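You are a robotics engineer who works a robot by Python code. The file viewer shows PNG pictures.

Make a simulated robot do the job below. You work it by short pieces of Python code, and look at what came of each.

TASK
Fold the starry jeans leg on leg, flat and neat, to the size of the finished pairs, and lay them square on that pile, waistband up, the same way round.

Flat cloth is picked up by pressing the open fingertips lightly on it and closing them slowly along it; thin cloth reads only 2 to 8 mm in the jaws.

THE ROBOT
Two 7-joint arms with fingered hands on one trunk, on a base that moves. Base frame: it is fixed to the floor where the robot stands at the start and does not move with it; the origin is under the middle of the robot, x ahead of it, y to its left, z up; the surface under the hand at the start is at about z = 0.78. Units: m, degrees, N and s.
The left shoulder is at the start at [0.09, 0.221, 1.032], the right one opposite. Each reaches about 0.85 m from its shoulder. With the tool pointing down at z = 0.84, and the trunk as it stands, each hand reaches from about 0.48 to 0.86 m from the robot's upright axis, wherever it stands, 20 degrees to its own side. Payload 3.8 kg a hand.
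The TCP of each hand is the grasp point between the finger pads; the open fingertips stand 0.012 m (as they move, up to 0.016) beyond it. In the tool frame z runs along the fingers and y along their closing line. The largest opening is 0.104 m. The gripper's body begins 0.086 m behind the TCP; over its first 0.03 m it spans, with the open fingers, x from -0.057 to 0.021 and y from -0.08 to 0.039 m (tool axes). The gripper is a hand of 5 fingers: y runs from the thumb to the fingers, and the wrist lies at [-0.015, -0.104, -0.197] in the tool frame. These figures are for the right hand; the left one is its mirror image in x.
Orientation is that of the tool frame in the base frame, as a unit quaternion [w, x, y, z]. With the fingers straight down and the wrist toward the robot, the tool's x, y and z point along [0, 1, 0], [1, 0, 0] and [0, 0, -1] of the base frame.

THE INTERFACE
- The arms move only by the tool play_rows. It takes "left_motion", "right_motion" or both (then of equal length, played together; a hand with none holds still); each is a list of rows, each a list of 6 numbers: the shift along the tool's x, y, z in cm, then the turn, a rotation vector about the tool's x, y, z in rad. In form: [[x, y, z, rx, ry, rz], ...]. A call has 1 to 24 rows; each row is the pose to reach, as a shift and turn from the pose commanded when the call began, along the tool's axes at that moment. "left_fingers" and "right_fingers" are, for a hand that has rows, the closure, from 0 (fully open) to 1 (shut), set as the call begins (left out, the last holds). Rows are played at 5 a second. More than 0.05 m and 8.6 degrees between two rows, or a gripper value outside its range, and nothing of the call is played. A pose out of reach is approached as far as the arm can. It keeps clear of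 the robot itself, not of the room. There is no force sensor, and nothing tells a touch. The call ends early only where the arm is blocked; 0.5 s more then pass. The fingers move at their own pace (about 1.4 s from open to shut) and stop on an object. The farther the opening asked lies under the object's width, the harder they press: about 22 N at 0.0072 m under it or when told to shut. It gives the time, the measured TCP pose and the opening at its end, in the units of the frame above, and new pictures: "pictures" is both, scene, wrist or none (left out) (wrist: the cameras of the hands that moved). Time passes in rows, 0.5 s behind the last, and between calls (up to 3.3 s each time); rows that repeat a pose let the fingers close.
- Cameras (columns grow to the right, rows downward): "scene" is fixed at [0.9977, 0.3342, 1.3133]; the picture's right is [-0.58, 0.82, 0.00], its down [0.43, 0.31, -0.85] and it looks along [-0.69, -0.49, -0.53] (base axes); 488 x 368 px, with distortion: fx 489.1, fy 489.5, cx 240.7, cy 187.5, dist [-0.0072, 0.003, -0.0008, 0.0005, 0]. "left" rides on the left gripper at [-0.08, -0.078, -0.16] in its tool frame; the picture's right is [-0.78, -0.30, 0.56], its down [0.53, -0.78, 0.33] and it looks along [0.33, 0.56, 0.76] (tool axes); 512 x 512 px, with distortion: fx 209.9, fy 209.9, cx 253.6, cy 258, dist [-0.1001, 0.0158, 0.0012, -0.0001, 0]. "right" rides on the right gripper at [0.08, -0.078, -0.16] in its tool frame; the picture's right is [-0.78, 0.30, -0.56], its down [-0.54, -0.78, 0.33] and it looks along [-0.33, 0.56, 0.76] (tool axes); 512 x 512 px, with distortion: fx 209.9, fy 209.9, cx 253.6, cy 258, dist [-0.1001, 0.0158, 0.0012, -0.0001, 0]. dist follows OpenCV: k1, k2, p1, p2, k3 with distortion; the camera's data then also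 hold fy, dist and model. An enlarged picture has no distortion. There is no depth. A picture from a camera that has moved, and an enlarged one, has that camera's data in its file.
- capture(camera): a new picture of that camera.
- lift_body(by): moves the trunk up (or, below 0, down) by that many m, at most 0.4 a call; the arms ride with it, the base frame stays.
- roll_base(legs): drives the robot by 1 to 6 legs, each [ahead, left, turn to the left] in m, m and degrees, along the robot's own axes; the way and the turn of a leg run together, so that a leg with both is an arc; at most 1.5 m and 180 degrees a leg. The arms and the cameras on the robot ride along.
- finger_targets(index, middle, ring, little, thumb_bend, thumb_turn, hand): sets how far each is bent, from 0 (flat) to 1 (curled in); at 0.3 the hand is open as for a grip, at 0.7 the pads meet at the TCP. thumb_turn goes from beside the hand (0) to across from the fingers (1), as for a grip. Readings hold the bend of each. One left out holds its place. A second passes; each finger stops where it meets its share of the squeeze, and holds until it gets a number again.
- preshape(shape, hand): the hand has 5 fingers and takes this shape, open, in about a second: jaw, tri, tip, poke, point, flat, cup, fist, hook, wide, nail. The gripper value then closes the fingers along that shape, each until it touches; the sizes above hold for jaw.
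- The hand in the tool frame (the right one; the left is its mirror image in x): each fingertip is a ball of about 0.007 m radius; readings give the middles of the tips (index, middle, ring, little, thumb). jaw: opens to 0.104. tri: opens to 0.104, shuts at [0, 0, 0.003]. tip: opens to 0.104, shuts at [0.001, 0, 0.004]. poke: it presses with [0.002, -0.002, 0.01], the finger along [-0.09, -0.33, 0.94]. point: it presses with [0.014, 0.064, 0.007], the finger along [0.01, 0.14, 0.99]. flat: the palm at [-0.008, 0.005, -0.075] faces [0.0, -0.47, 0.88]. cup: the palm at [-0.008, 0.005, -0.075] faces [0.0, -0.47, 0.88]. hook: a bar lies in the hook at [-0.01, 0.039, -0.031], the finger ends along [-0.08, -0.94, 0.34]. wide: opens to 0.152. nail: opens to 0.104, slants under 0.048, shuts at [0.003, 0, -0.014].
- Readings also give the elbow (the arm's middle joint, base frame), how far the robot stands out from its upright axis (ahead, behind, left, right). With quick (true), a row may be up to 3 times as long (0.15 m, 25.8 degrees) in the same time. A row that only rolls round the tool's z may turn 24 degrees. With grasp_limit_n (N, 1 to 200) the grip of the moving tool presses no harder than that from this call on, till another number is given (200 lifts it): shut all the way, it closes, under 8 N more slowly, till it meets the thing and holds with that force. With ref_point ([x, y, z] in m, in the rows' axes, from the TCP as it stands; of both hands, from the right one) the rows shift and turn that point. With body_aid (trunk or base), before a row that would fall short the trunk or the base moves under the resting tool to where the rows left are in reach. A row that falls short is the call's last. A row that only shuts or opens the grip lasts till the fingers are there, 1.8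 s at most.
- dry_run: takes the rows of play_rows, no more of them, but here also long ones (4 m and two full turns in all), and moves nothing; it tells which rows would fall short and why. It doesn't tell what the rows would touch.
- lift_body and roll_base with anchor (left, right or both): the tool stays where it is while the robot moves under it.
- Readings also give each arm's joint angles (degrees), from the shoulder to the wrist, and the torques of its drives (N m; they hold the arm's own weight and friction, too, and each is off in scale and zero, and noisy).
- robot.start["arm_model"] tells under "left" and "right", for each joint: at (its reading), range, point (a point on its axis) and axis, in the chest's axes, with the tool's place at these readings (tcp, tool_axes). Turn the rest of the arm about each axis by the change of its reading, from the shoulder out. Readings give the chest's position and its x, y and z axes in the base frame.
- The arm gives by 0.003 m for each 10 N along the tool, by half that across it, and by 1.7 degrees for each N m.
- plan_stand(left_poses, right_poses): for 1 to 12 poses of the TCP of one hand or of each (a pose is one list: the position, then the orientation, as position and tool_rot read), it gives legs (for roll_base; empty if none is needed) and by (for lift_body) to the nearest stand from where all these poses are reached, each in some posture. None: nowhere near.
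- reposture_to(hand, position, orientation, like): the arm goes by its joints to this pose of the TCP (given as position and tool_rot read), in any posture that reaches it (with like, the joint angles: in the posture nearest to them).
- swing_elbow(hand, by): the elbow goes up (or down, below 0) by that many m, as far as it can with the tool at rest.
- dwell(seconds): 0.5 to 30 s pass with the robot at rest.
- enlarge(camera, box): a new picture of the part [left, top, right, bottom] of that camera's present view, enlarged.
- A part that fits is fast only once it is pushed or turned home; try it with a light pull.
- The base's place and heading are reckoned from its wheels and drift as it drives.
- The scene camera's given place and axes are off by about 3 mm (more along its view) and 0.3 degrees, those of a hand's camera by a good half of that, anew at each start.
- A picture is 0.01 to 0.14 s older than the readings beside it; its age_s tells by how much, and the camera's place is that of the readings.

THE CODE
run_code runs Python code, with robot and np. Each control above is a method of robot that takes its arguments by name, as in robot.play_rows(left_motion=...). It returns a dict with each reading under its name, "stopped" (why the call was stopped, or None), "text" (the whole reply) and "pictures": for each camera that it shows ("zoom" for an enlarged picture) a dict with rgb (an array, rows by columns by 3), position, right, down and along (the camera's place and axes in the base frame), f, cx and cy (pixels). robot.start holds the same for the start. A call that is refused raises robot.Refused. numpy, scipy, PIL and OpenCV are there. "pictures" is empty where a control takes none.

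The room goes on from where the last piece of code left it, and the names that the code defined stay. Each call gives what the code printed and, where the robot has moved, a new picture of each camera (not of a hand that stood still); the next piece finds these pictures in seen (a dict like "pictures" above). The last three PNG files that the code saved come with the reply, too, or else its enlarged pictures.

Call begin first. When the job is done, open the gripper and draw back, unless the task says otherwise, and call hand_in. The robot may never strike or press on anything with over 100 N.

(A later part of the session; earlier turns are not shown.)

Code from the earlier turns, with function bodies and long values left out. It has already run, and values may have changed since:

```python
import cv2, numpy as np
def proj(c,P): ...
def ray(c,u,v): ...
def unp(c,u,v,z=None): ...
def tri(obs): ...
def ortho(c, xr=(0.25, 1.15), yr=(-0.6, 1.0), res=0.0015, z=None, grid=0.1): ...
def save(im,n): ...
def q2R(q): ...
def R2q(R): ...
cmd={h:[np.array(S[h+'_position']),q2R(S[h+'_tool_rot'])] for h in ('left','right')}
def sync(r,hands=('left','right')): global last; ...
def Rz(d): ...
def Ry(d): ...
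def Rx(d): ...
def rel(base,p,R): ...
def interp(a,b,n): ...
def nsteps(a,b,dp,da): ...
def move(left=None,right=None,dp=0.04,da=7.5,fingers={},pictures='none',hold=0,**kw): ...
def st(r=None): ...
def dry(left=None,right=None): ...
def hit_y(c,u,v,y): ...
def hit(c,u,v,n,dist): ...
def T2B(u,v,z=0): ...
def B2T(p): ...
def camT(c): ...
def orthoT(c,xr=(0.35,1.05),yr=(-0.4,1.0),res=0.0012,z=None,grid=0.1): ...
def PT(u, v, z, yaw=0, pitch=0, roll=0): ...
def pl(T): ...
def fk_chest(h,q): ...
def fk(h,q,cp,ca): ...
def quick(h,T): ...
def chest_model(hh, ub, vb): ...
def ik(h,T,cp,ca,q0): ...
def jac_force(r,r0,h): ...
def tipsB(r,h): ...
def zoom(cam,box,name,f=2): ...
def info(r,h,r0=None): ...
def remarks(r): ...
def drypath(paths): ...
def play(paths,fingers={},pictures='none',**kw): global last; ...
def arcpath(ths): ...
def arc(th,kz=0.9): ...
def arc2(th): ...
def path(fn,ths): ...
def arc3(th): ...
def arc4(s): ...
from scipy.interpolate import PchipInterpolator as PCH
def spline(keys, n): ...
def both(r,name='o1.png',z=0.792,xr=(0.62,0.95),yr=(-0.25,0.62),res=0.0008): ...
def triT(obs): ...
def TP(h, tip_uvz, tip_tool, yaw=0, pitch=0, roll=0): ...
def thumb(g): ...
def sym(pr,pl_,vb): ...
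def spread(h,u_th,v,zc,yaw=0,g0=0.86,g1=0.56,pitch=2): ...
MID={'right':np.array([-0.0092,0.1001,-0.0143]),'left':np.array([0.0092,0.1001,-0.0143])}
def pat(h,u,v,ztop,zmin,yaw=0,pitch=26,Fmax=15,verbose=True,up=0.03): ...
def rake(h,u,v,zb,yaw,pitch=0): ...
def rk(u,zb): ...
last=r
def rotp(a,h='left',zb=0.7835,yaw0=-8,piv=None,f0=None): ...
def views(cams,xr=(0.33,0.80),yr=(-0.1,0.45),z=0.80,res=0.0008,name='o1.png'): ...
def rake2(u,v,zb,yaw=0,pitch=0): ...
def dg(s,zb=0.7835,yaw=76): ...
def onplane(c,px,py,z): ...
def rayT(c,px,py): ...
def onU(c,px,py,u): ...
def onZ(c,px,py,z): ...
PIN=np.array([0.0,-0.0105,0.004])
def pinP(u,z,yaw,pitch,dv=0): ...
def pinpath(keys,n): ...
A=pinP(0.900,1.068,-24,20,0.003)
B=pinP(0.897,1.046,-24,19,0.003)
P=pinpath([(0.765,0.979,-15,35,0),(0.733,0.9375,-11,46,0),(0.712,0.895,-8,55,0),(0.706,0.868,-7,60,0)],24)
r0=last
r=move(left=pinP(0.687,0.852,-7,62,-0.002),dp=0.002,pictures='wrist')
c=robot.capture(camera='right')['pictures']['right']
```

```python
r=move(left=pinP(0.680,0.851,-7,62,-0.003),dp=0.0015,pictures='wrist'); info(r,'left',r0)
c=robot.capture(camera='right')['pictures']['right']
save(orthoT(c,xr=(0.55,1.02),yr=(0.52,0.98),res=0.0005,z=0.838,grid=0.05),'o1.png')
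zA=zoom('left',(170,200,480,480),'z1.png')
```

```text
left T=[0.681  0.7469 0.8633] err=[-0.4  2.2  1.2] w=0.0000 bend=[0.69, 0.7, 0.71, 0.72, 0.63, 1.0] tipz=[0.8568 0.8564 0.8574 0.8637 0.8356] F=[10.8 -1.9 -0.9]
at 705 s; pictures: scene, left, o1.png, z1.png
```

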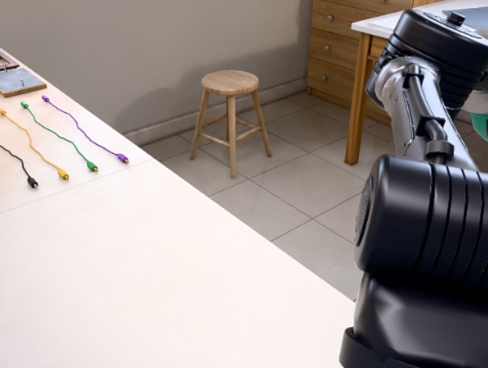

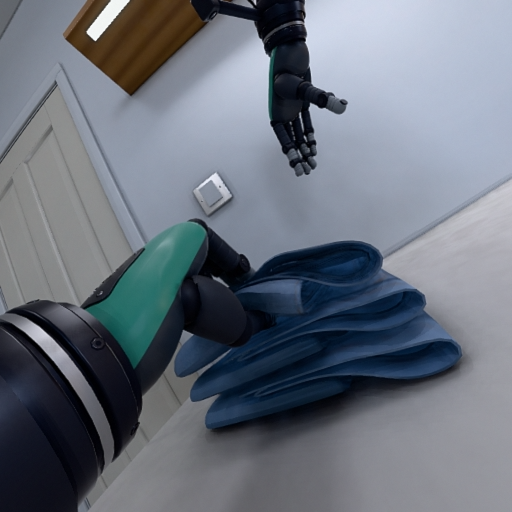

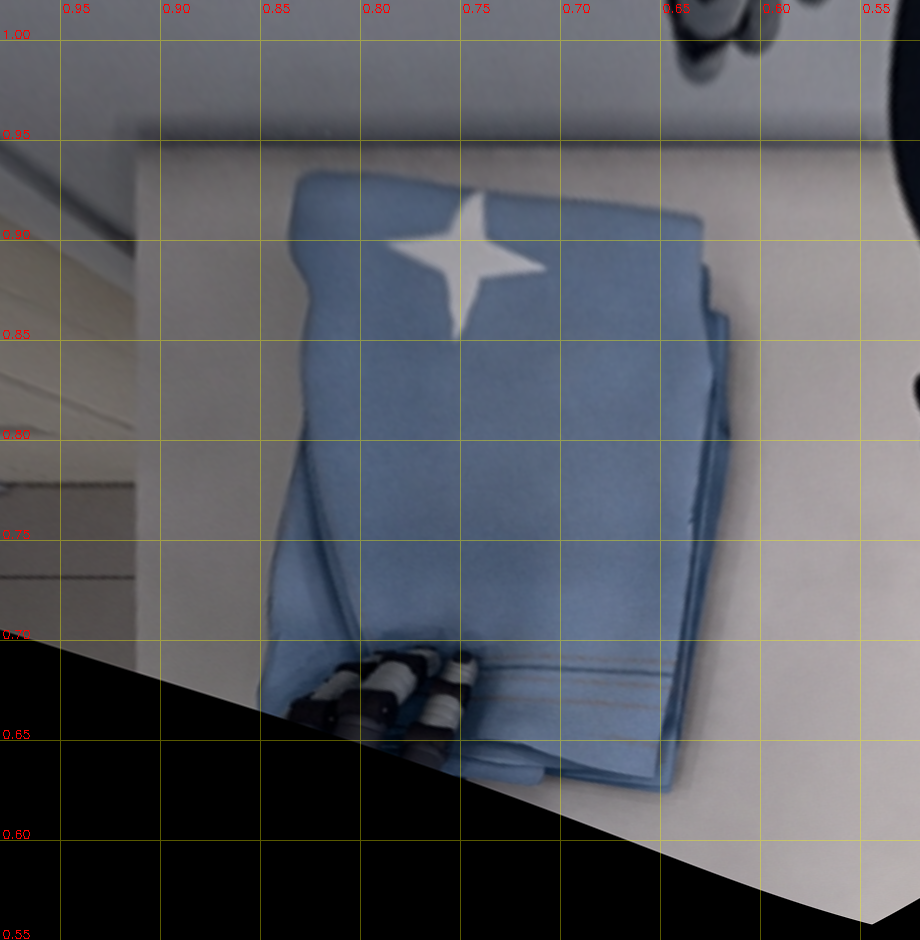

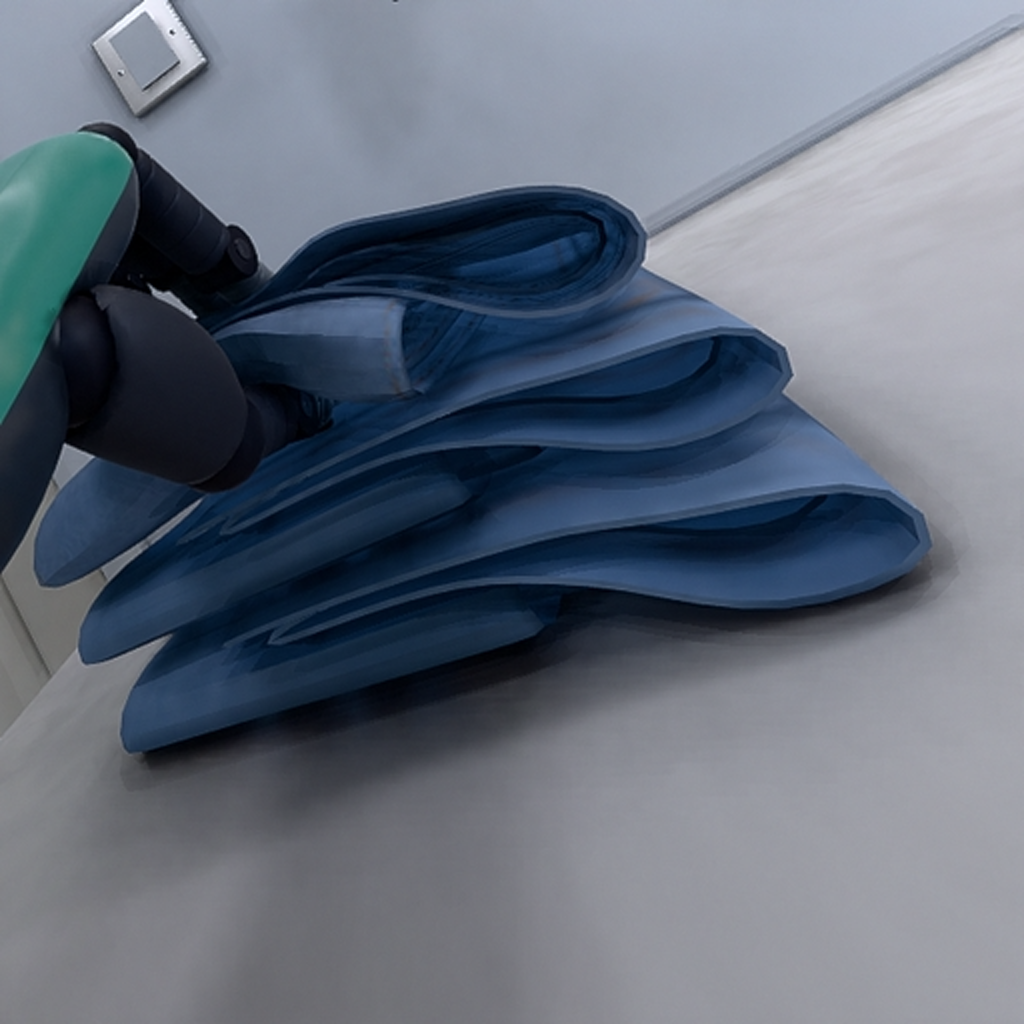

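```python
r=robot.finger_targets(index=0.42,middle=0.42,ring=0.42,little=0.42,thumb_bend=0.61,hand='left'); info(r,'left',r0)
p=B2T(cmd['left'][0])
hd=np.array([np.cos(np.radians(-7)),np.sin(np.radians(-7))])
def back(s,dz=0): return PT(p[0]-s*hd[0],p[1]-s*hd[1],p[2]+dz,-7,62)
drypath({'left':[list(back(s)) for s in (0.02,0.05,0.08)]})
r=move(left=back(0.03,-0.001),dp=0.003,pictures='wrist'); info(r,'left',r0)
zA=zoom('left',(170,200,480,480),'z1.png')
r=move(left=back(0.075,-0.003),dp=0.004,pictures='wrist'); info(r,'left',r0)
zA=zoom('left',(170,200,480,480),'z2.png')
c=robot.capture(camera='right')['pictures']['right']
save(orthoT(c,xr=(0.55,1.02),yr=(0.52,0.98),res=0.0005,z=0.842,grid=0.05),'o1.png')
```

```text
left T=[0.6804 0.7461 0.8628] err=[-1.   1.4  0.7] w=0.0318 bend=[0.5, 0.42, 0.42, 0.43, 0.61, 1.0] tipz=[0.8752 0.8935 0.8942 0.9011 0.8368] F=[ 4.6 -0.3 -0.6]
['every row is in reach']
left T=[0.6512 0.7494 0.8631] err=[-0.4  1.   2. ] w=0.0484 bend=[0.42, 0.42, 0.42, 0.43, 0.62, 1.0] tipz=[0.8916 0.8937 0.8945 0.9014 0.8376] F=[ 9.4 -1.8 -0.7]
left T=[0.6059 0.7548 0.8603] err=[-1.1  1.   1.2] w=0.0483 bend=[0.42, 0.42, 0.42, 0.43, 0.62, 1.0] tipz=[0.8888 0.8909 0.8917 0.8986 0.8348] F=[14.8 -3.1 -0.9]
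at 713 s; pictures: scene, left, z1.png, z2.png, o1.png
```

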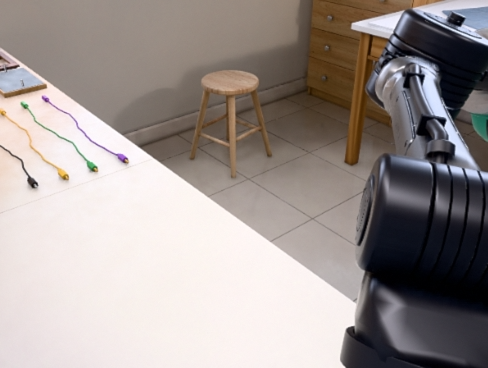

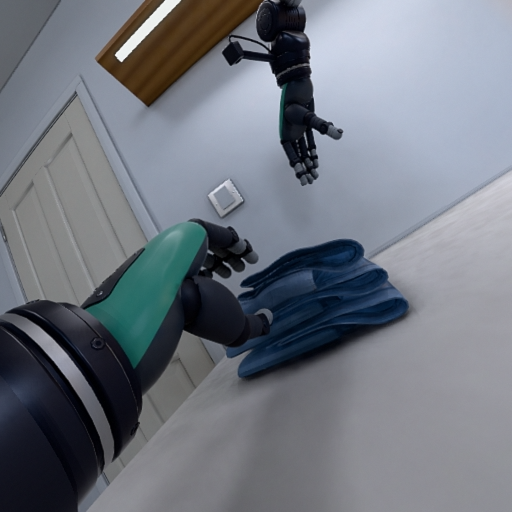

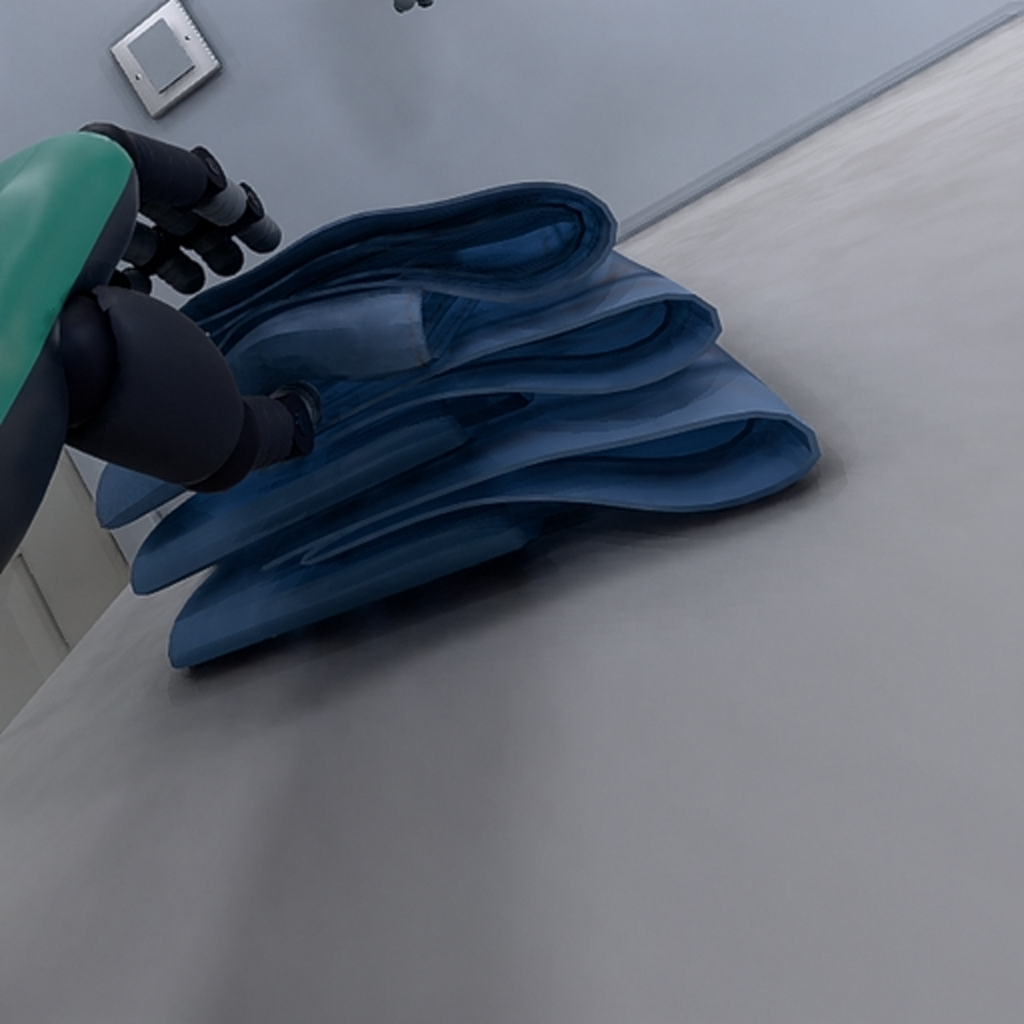

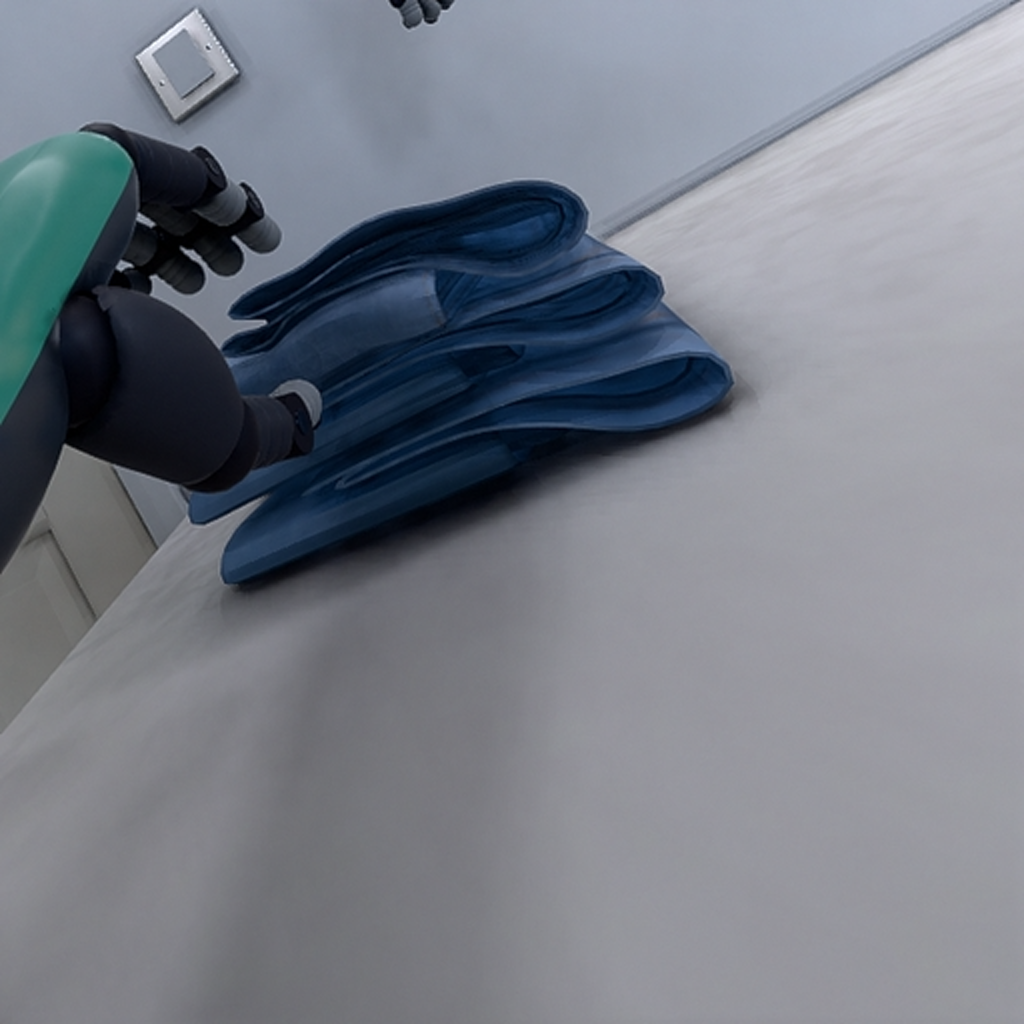

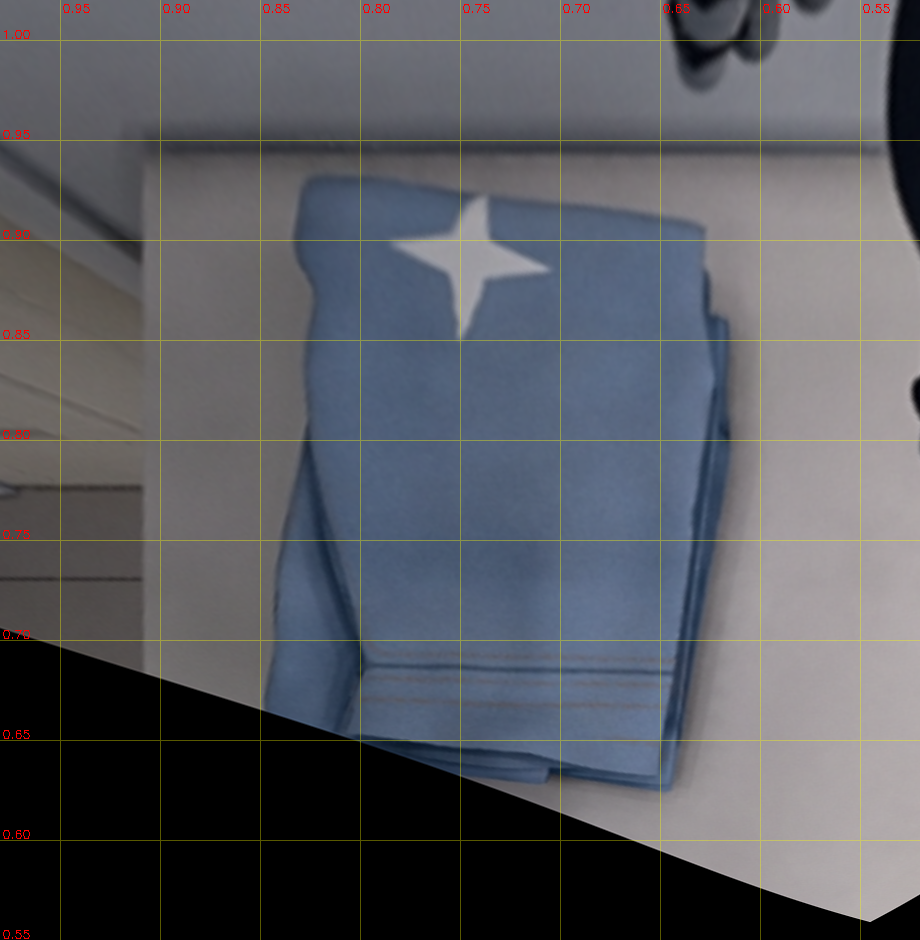

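```python
move(right=PT(0.74,0.45,1.03,yaw=20,pitch=0),dp=0.03)
p0=B2T(cmd['left'][0])
P=spline([(*p0,-7,62),(0.61,0.77,0.93,-5,48),(0.66,0.85,1.0,0,22),(0.72,0.95,1.02,0,0)],24)
drypath({'left':P})
r=play({'left':P},pictures='wrist'); st()
cs=views(['left','right'],xr=(0.57,0.99),yr=(0.55,0.93),res=0.0005,z=0.845)
zA=zoom('left',(280,130,512,400),'z1.png')
zB=zoom('right',(0,130,200,320),'z2.png')
```

```text
['every row is in reach']
left [0.9437 0.7272 1.0221] err mm [-0.8  0.   2.1] deg [-0.3 -0.4 -0.2] w 0.0481 q [111.4, 64.1, -79.6, 80.1, 80.6, -72.8, 16.1] elb [0.5672, 0.9086, 1.1088]
right [0.8296 0.2383 1.0312] err mm [-2.7 -1.2  1.2] deg [ 0.2 -0.1  0. ] w 0.1038 q [132.6, 33.3, -110.1, 80.0, 99.0, -58.1, 27.3] elb [0.4248, 0.0884, 1.2054]
base [0.2268, 0.504, -15.2] chest [0.2581, 0.5014, 1.0914] [-0.165, 0.291] t 719.7
at 720 s; pictures: scene, right, left, o1.png, z1.png, z2.png
```

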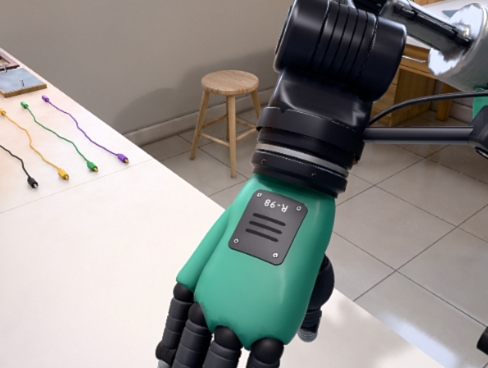

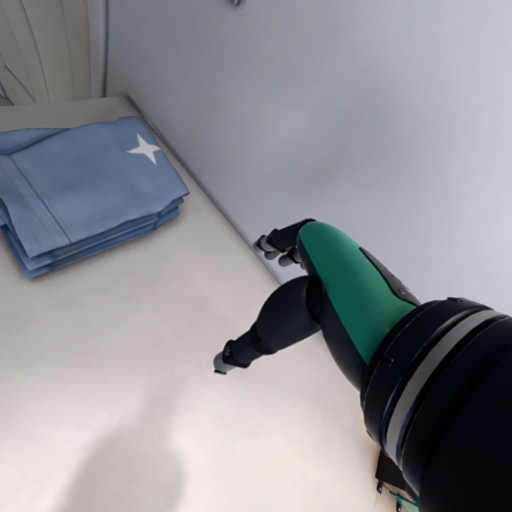

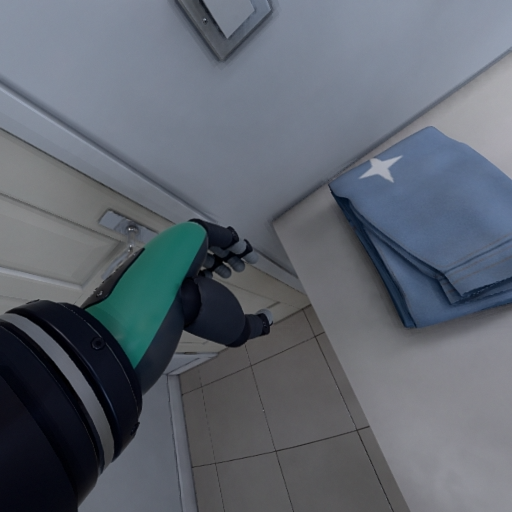

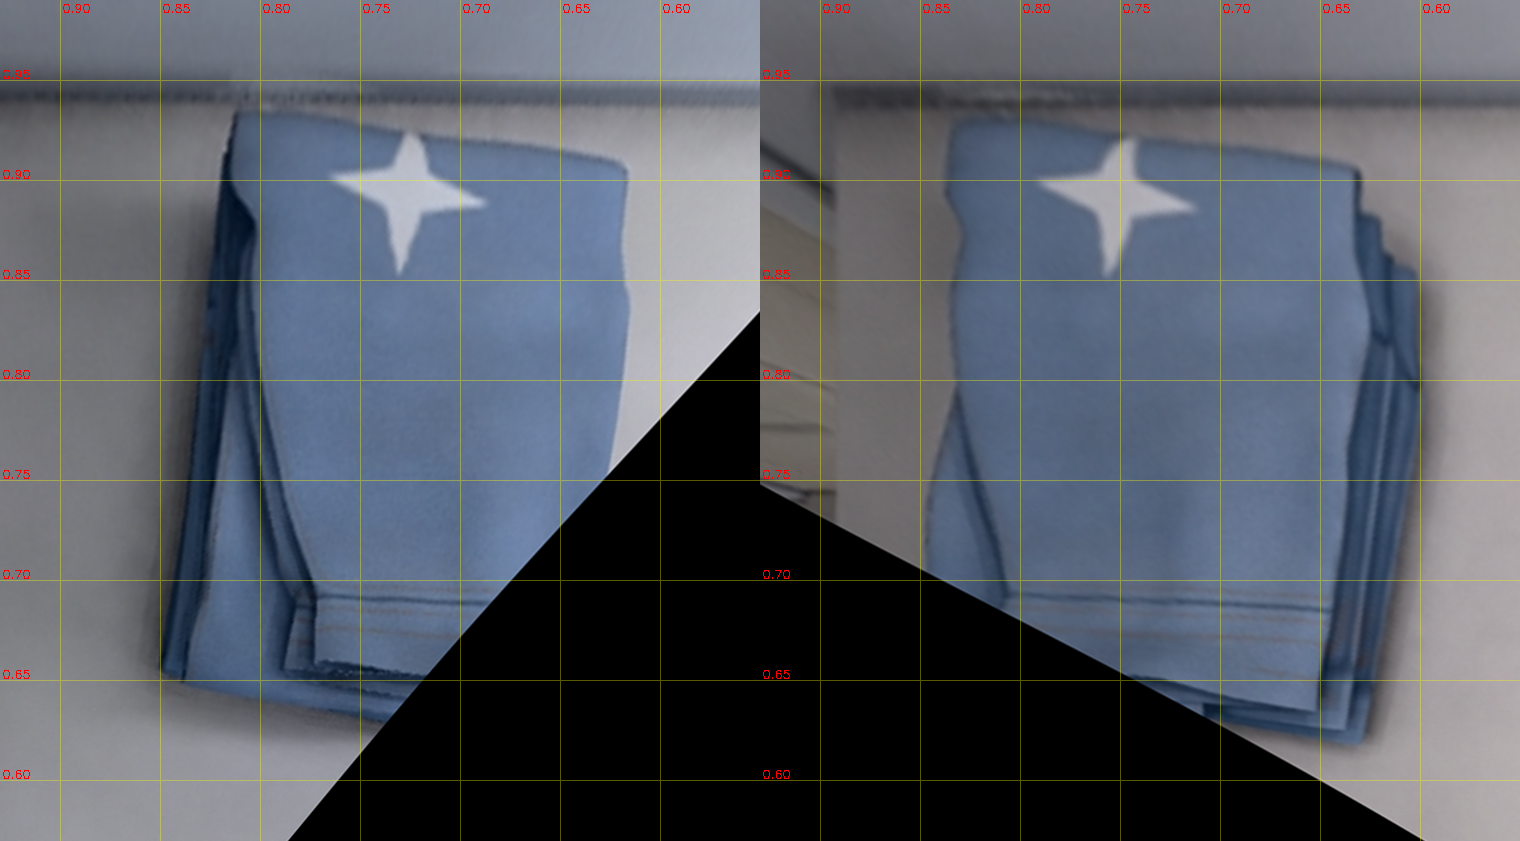

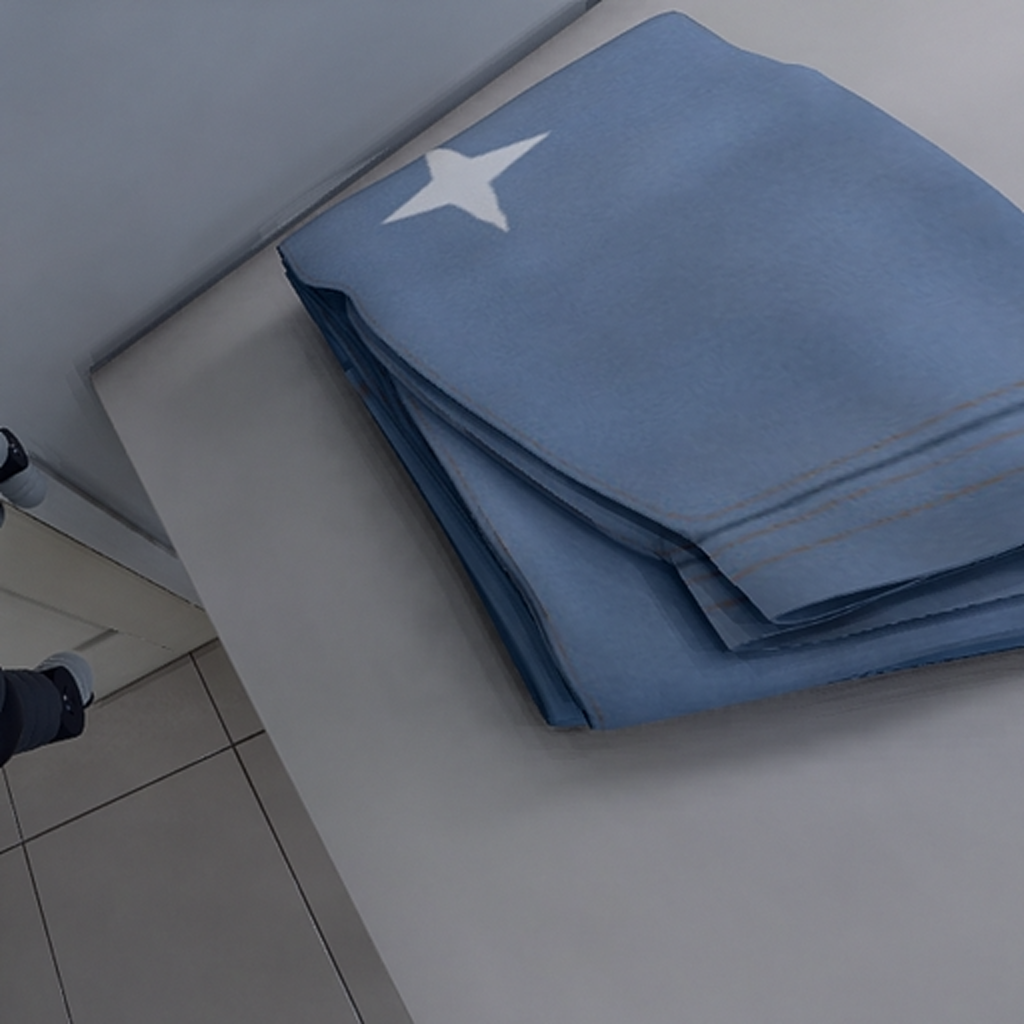

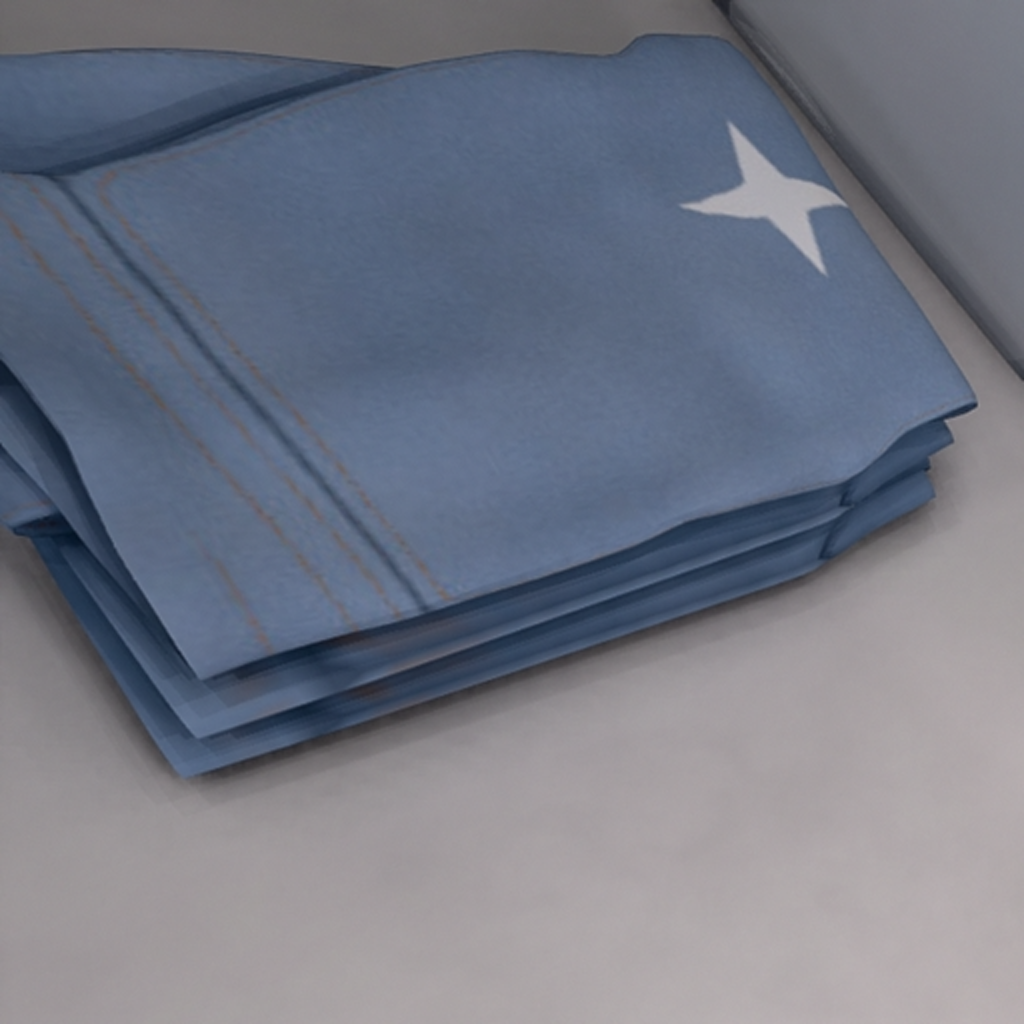

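```python
for nm,a,b in [('star near tip',(508,231),(680,207)),('star left tip',(384,223),(729,122)),('star right tip',(550,131),(827,275)),('hipR',(678,13),(976,402)),('hipL',(280,248),(722,38)),('seamL',(697,543),(55,175))]:
    print(nm,triT([(zA,a[0]/2,a[1]/2),(zB,b[0]/2,b[1]/2)]))
r=move(left=PT(0.66,0.84,1.06,yaw=15,pitch=0),dp=0.03,pictures='wrist')
c=r['pictures']['left']
save(orthoT(c,xr=(0.57,0.99),yr=(0.55,0.93),res=0.0005,z=0.845,grid=0.05),'o1.png')
zA2=zoom('left',(280,170,500,390),'z1.png')
```

```text
star near tip (array([0.8379, 0.7399, 0.8666]), array([0.0001, 0.0001]))
star left tip (array([0.8829, 0.7717, 0.8669]), array([0., 0.]))
star right tip (array([0.8717, 0.6975, 0.8659]), array([0., 0.]))
hipR (array([0.8942, 0.6256, 0.8572]), array([0.0018, 0.0018]))
hipL (array([0.9132, 0.8147, 0.8631]), array([0.0005, 0.0005]))
seamL (array([0.6874, 0.7798, 0.8742]), array([0.0012, 0.0012]))
at 721 s; pictures: scene, left, o1.png, z1.png
```

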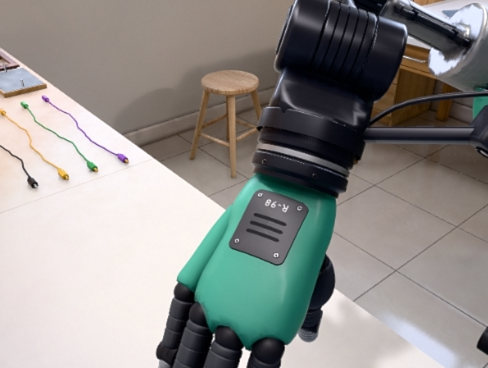

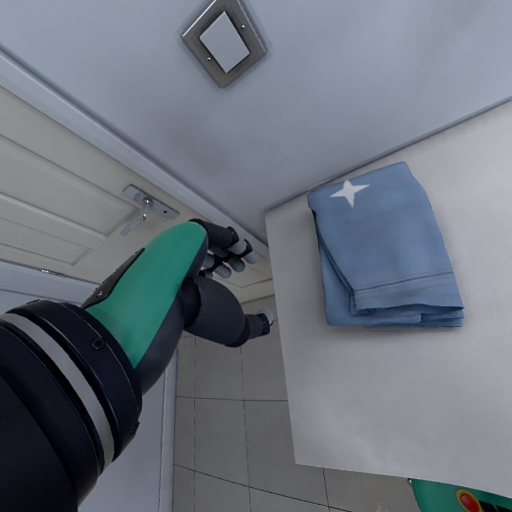

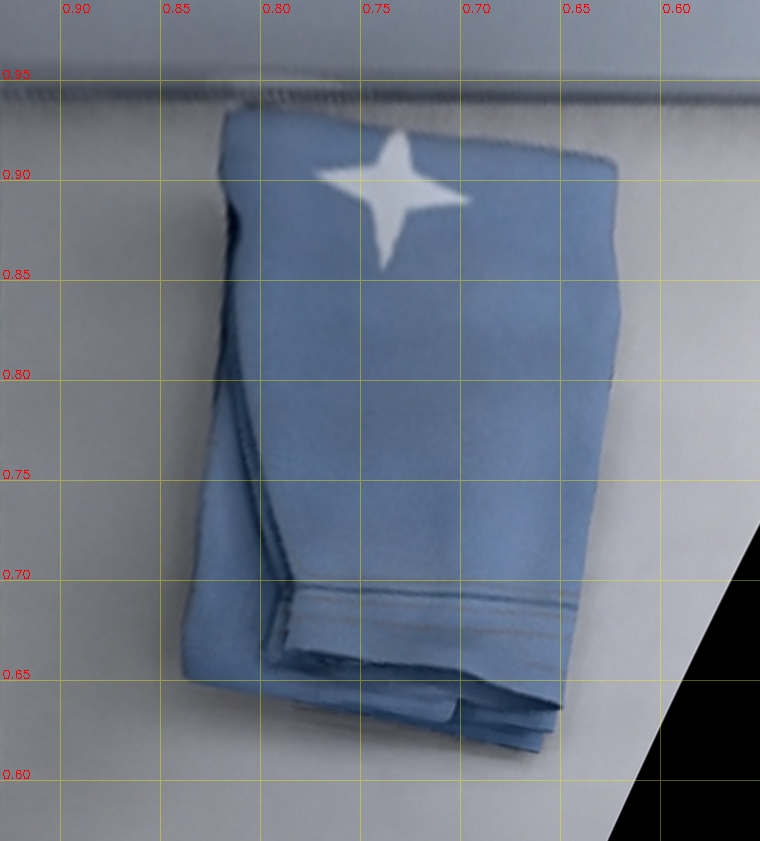

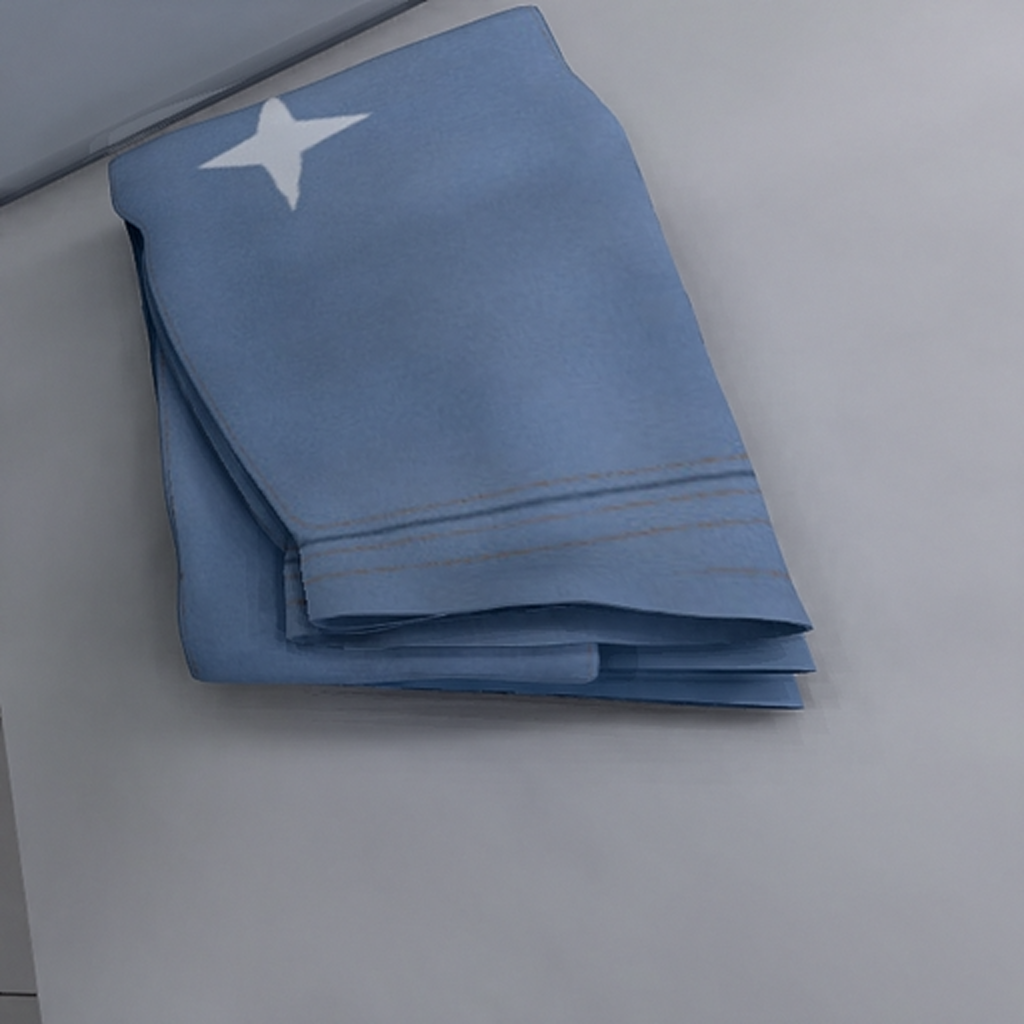

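```python
move(left=PT(0.68,0.78,1.0,yaw=-7,pitch=15),dp=0.03)
r=robot.preshape(shape='flat',hand='left'); print(remarks(r))
move(left=TP('left',(0.74,0.77,0.93),MID['left'],yaw=-7,pitch=26),dp=0.03)
for u,v in [(0.74,0.765),(0.73,0.695)]:
    pat('left',u,v,0.885,0.840,yaw=-7,Fmax=12)
zB=zoom('right',(0,110,200,310),'z2.png')
```

```text
[]
pat 0.74 0.765 z 0.839 F [ 3.4 -1.   4.6] tips [0.854 0.854 0.854 0.853 0.856] [0.0, 0.0, 0.0, 0.0, 0.32, 0.0]
pat 0.73 0.695 z 0.839 F [ 3.6 -1.5  2.3] tips [0.851 0.852 0.853 0.853 0.853] [0.0, 0.0, 0.0, 0.0, 0.32, 0.0]
at 742 s; pictures: scene, left, z2.png
```

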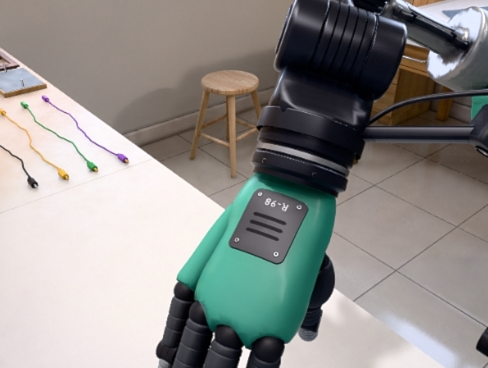

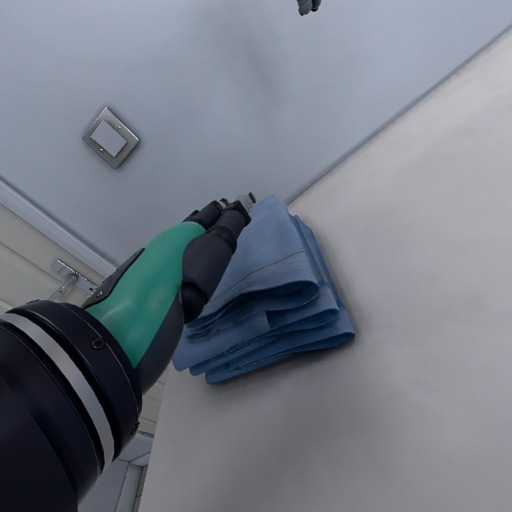

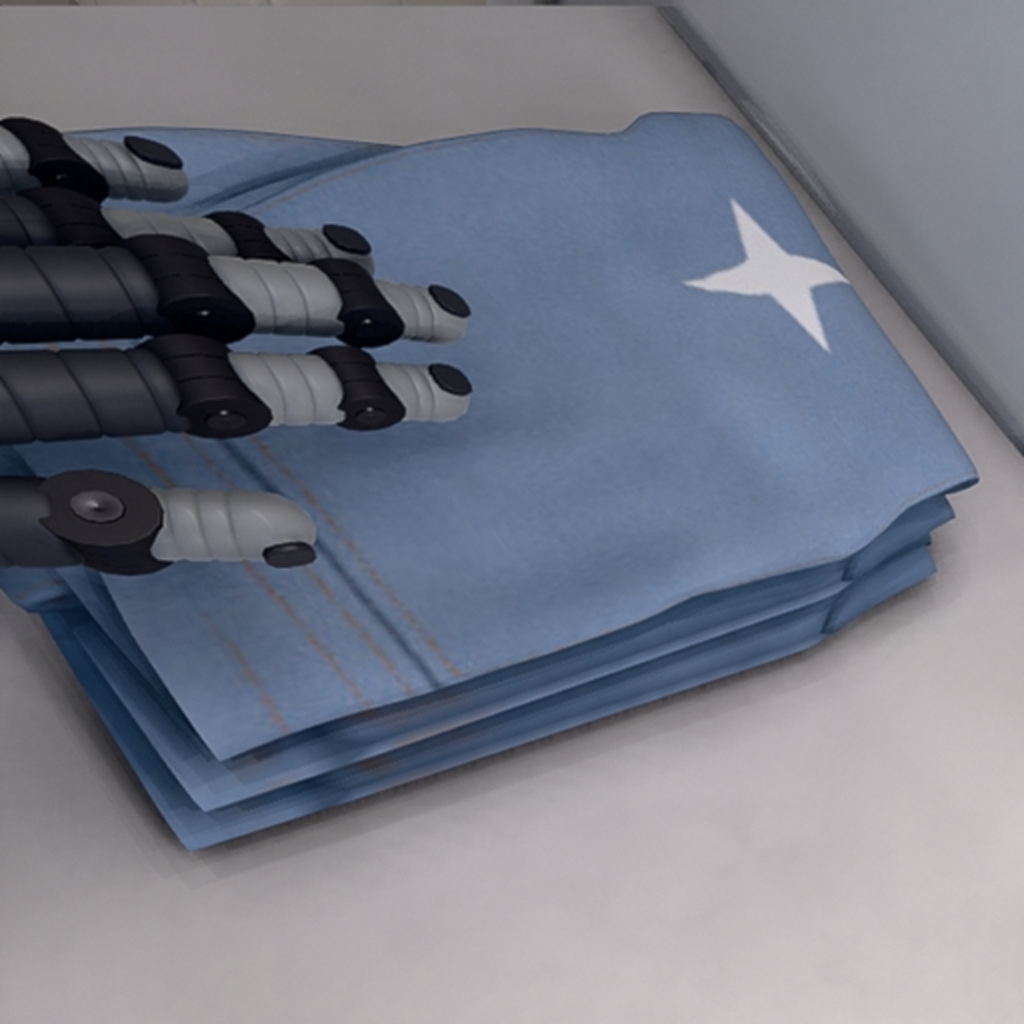

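```python
for u,v in [(0.83,0.69),(0.84,0.765),(0.925,0.775),(0.915,0.72),(0.91,0.675)]:
    pat('left',u,v,0.885,0.838,yaw=-7,Fmax=12)
move(left=TP('left',(0.85,0.76,0.98),MID['left'],yaw=-3,pitch=15),dp=0.03)
r=move(left=PT(0.72,0.95,1.02,0,0),dp=0.03,pictures='wrist')
robot.dwell(seconds=2)
cs=views(['left','right'],xr=(0.57,0.99),yr=(0.55,0.93),res=0.0005,z=0.86)
zA=zoom('left',(280,130,512,400),'z1.png')
zB=zoom('right',(0,130,200,320),'z2.png')
```

```text
pat 0.83 0.69 z 0.835 F [ 2.9 -0.7  5.6] tips [0.849 0.85  0.85  0.85  0.851] [0.0, 0.0, 0.0, 0.0, 0.32, 0.0]
WARN left off by 0.0083
pat 0.84 0.765 z 0.835 F [ 8.6 -3.4  5.6] tips [0.852 0.852 0.853 0.853 0.854] [0.0, 0.0, 0.0, 0.0, 0.32, 0.0]
pat 0.925 0.775 z 0.835 F [-0.3 -0.3  6.9] tips [0.849 0.849 0.849 0.85  0.851] [0.0, 0.0, 0.0, 0.0, 0.32, 0.01]
pat 0.915 0.72 z 0.835 F [ 4.1 -1.8  4.1] tips [0.849 0.85  0.85  0.851 0.852] [0.0, 0.0, 0.0, 0.0, 0.7, 0.0]
pat 0.91 0.675 z 0.835 F [-4.1  2.3  6.9] tips [0.848 0.848 0.848 0.849 0.848] [0.0, 0.0, 0.0, 0.0, 0.32, 0.0]
at 792 s; pictures: scene, left, o1.png, z1.png, z2.png
```

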